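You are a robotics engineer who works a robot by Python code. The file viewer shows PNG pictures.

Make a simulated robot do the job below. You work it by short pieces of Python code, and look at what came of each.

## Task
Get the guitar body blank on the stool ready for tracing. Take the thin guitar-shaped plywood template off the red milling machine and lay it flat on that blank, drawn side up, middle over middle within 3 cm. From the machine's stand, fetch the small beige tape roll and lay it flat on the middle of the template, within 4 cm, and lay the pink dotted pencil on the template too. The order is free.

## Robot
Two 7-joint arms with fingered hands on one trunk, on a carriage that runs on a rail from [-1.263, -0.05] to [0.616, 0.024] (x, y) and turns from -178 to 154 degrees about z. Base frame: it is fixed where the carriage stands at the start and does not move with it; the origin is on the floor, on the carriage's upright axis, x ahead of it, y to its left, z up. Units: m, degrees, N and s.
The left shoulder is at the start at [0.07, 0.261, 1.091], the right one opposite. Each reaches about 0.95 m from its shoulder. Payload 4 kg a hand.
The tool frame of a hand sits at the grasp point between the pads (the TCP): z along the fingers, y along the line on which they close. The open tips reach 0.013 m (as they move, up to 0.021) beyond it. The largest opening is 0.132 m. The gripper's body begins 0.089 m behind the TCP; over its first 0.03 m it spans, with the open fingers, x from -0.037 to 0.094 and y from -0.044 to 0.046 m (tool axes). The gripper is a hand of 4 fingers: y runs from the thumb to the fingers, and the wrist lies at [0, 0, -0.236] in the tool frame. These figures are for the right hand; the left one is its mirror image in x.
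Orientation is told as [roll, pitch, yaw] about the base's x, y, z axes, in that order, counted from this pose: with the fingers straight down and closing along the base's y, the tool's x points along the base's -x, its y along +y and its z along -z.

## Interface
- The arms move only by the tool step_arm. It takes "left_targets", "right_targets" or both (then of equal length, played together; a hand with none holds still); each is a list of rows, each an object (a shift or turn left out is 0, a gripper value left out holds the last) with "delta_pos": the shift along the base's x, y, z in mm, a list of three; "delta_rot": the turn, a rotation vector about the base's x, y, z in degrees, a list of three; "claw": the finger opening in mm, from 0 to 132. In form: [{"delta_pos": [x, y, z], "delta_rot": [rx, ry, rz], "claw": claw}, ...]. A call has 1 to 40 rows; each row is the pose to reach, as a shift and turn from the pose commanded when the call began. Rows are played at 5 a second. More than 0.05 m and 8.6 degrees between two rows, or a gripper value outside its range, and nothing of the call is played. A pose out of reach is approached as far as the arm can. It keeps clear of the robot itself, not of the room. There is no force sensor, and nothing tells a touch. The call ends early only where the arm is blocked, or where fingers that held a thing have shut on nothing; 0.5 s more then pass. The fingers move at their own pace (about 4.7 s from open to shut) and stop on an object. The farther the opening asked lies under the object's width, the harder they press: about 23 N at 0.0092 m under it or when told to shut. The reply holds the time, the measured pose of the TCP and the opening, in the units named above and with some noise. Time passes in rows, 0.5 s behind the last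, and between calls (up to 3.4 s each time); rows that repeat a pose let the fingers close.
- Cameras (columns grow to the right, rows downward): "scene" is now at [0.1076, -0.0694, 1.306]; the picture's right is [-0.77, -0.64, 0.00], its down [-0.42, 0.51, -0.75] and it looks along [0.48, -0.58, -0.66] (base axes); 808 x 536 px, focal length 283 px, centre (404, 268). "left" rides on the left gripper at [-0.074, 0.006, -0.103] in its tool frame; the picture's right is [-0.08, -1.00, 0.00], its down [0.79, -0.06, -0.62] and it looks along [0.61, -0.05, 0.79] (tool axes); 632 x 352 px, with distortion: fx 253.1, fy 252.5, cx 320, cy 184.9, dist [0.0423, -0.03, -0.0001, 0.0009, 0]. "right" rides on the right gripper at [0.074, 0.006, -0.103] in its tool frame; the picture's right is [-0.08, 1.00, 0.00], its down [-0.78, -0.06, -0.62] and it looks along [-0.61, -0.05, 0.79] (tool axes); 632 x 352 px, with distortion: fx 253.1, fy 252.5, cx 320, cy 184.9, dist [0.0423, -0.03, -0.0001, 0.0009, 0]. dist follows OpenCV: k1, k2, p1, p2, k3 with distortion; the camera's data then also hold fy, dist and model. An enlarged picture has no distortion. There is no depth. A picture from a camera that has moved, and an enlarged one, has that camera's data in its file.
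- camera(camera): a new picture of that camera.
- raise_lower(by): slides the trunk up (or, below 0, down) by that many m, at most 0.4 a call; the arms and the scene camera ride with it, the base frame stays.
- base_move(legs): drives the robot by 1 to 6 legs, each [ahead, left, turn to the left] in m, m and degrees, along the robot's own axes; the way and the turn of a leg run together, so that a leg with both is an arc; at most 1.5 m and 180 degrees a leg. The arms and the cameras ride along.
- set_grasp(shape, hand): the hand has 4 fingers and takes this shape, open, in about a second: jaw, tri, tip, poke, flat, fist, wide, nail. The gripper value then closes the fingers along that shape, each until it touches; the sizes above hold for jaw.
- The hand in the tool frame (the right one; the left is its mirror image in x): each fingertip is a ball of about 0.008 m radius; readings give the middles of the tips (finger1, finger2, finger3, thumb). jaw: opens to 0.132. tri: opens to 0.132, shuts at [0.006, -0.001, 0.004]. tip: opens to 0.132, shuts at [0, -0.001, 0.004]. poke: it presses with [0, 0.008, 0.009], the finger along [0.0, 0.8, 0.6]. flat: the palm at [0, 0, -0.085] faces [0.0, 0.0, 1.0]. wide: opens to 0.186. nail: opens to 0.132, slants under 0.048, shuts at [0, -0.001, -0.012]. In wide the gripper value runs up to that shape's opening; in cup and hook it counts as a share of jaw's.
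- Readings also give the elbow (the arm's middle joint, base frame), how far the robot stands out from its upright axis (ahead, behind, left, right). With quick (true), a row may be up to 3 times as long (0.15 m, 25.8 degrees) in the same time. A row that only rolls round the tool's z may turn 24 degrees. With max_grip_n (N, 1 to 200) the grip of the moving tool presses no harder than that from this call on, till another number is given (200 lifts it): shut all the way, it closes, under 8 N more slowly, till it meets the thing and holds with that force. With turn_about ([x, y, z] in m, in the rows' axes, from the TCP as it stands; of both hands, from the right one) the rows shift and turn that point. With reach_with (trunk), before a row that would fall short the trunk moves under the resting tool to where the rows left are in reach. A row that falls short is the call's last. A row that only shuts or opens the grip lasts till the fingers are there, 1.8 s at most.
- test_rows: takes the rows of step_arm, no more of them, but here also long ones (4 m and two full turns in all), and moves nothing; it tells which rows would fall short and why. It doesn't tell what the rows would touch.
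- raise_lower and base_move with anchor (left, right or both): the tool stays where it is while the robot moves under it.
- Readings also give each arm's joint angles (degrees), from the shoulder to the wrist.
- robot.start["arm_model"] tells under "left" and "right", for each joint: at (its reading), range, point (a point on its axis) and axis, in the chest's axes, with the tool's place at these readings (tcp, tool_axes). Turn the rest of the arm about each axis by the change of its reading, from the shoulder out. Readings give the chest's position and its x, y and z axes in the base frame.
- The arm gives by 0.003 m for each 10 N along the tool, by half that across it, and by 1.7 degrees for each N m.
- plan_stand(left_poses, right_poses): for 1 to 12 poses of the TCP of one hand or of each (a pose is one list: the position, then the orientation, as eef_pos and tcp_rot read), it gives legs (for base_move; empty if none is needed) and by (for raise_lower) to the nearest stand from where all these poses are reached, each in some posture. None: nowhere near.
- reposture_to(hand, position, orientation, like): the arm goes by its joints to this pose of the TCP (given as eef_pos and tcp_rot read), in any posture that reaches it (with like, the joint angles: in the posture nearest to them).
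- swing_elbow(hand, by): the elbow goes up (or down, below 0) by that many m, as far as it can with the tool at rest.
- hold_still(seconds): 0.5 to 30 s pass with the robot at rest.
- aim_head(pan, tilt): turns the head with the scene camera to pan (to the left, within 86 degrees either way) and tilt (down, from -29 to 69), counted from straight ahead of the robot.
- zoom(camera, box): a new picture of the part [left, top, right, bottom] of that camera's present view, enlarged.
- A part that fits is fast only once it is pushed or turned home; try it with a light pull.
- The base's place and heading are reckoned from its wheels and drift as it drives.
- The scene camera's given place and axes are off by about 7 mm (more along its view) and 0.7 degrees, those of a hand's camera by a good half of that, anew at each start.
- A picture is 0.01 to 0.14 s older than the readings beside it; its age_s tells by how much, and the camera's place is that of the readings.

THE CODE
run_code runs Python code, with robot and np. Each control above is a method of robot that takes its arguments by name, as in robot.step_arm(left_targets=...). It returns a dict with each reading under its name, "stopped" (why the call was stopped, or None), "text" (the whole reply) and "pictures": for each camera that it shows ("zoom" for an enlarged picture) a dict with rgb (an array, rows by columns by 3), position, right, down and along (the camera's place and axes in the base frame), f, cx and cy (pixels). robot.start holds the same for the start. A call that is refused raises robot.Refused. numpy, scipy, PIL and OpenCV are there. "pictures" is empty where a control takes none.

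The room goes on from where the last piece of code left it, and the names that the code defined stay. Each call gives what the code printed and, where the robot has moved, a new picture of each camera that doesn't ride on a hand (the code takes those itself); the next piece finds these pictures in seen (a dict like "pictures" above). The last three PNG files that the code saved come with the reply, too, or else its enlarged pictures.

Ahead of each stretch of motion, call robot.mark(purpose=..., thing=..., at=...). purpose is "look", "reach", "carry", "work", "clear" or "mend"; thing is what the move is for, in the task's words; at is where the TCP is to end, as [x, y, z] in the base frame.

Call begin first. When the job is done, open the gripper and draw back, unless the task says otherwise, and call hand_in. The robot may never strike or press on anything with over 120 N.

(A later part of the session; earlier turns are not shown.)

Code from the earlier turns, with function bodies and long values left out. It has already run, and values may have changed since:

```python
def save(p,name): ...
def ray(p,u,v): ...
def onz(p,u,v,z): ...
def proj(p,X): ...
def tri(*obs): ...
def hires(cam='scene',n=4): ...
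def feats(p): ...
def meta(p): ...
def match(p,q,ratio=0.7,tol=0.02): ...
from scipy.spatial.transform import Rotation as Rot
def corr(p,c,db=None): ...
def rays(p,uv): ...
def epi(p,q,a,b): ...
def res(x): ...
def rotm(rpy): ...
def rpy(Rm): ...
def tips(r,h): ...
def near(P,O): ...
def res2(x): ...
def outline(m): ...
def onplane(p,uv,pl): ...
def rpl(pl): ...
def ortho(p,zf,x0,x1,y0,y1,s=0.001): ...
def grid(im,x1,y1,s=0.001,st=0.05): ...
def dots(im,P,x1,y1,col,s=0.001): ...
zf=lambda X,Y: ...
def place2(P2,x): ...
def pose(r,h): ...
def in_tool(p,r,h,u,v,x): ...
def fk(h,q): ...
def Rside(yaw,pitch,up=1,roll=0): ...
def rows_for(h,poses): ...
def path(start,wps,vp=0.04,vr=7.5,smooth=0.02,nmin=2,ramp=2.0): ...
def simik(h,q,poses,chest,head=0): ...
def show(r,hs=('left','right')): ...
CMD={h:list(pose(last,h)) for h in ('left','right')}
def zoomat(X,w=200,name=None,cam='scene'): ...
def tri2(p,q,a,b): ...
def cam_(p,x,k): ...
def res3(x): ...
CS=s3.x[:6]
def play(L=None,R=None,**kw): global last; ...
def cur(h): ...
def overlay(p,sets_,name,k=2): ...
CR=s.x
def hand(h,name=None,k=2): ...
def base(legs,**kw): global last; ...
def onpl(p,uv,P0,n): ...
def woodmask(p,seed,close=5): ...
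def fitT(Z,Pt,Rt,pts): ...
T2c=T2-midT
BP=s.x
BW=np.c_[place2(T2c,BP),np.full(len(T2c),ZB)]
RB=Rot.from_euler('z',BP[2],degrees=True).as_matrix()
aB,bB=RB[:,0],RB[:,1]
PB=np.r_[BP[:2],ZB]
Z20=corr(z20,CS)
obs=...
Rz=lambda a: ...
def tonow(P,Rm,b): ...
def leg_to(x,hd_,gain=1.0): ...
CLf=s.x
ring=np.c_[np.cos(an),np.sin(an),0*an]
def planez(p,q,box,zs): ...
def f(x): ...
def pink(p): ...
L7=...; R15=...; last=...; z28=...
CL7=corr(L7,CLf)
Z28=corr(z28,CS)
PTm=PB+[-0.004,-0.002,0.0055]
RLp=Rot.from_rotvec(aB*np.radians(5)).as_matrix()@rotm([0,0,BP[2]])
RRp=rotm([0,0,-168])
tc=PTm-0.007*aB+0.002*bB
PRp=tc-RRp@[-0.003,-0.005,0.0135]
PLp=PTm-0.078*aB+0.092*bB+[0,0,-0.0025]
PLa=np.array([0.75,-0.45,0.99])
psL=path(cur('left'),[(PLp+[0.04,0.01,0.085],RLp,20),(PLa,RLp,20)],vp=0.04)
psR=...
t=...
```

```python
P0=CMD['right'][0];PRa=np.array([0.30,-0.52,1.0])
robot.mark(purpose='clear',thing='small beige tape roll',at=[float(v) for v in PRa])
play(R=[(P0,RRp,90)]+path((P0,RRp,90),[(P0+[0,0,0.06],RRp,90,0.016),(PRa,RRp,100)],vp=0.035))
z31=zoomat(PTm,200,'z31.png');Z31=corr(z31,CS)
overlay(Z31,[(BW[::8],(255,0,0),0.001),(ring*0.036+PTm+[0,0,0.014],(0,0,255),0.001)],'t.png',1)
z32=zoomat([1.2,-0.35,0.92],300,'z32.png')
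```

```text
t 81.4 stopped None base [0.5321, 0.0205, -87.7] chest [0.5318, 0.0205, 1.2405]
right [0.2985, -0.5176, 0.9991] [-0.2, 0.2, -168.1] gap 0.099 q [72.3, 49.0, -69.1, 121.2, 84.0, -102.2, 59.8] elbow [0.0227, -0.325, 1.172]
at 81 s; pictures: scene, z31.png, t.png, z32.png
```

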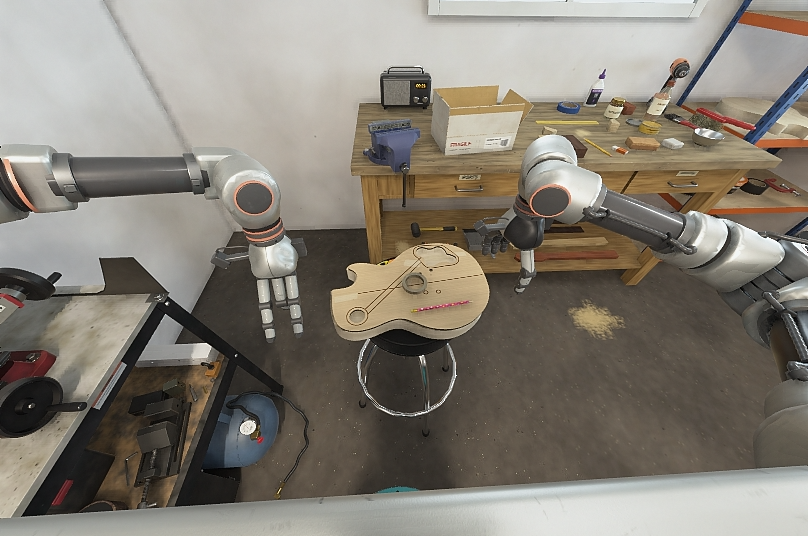

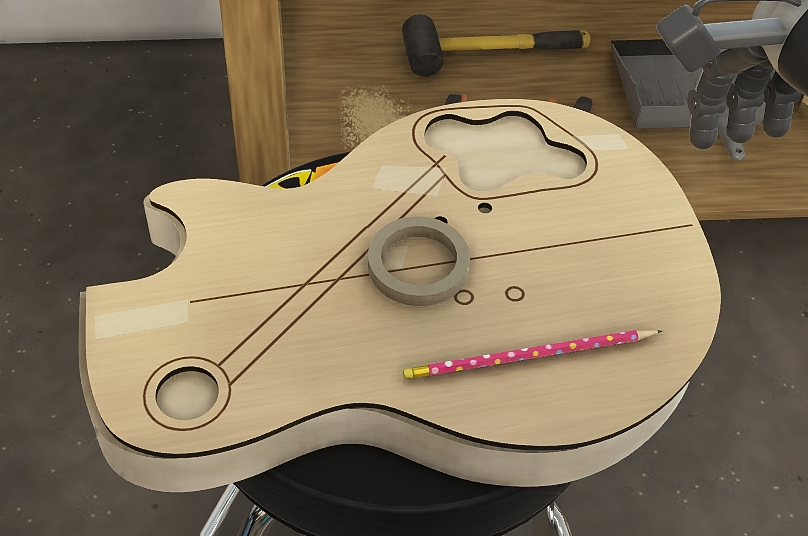

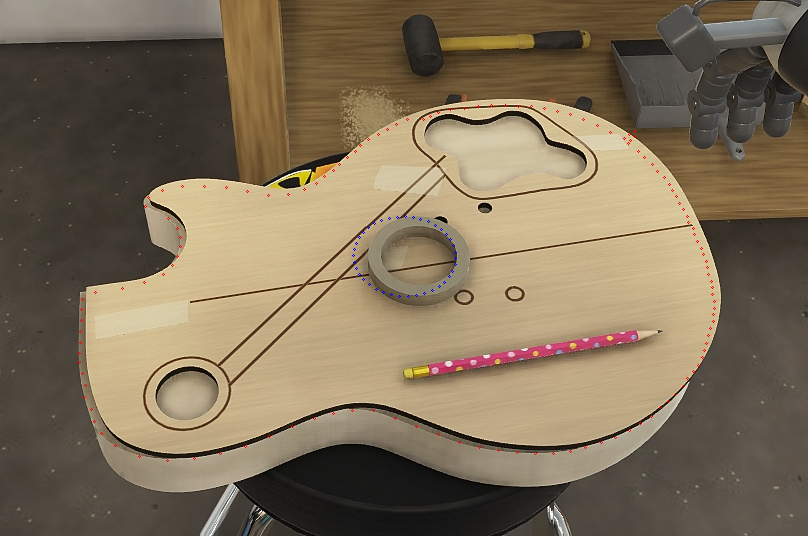

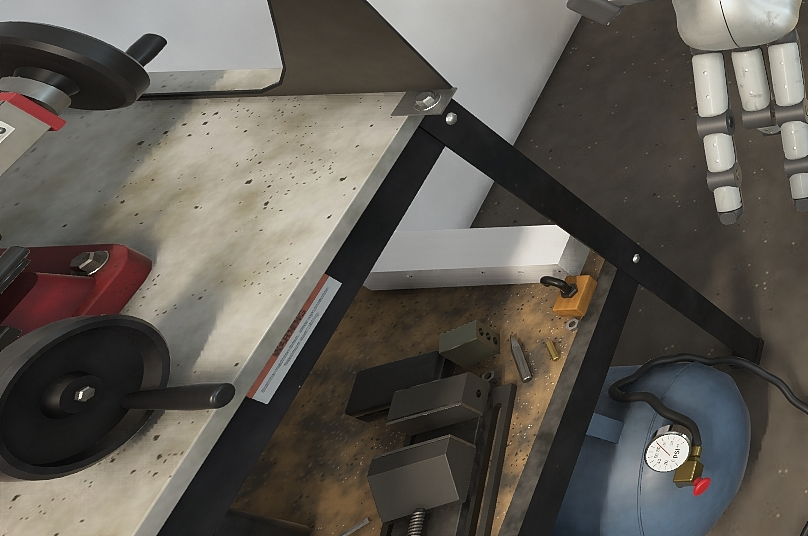

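Request:
hand_in()

```text
Handed in.
```

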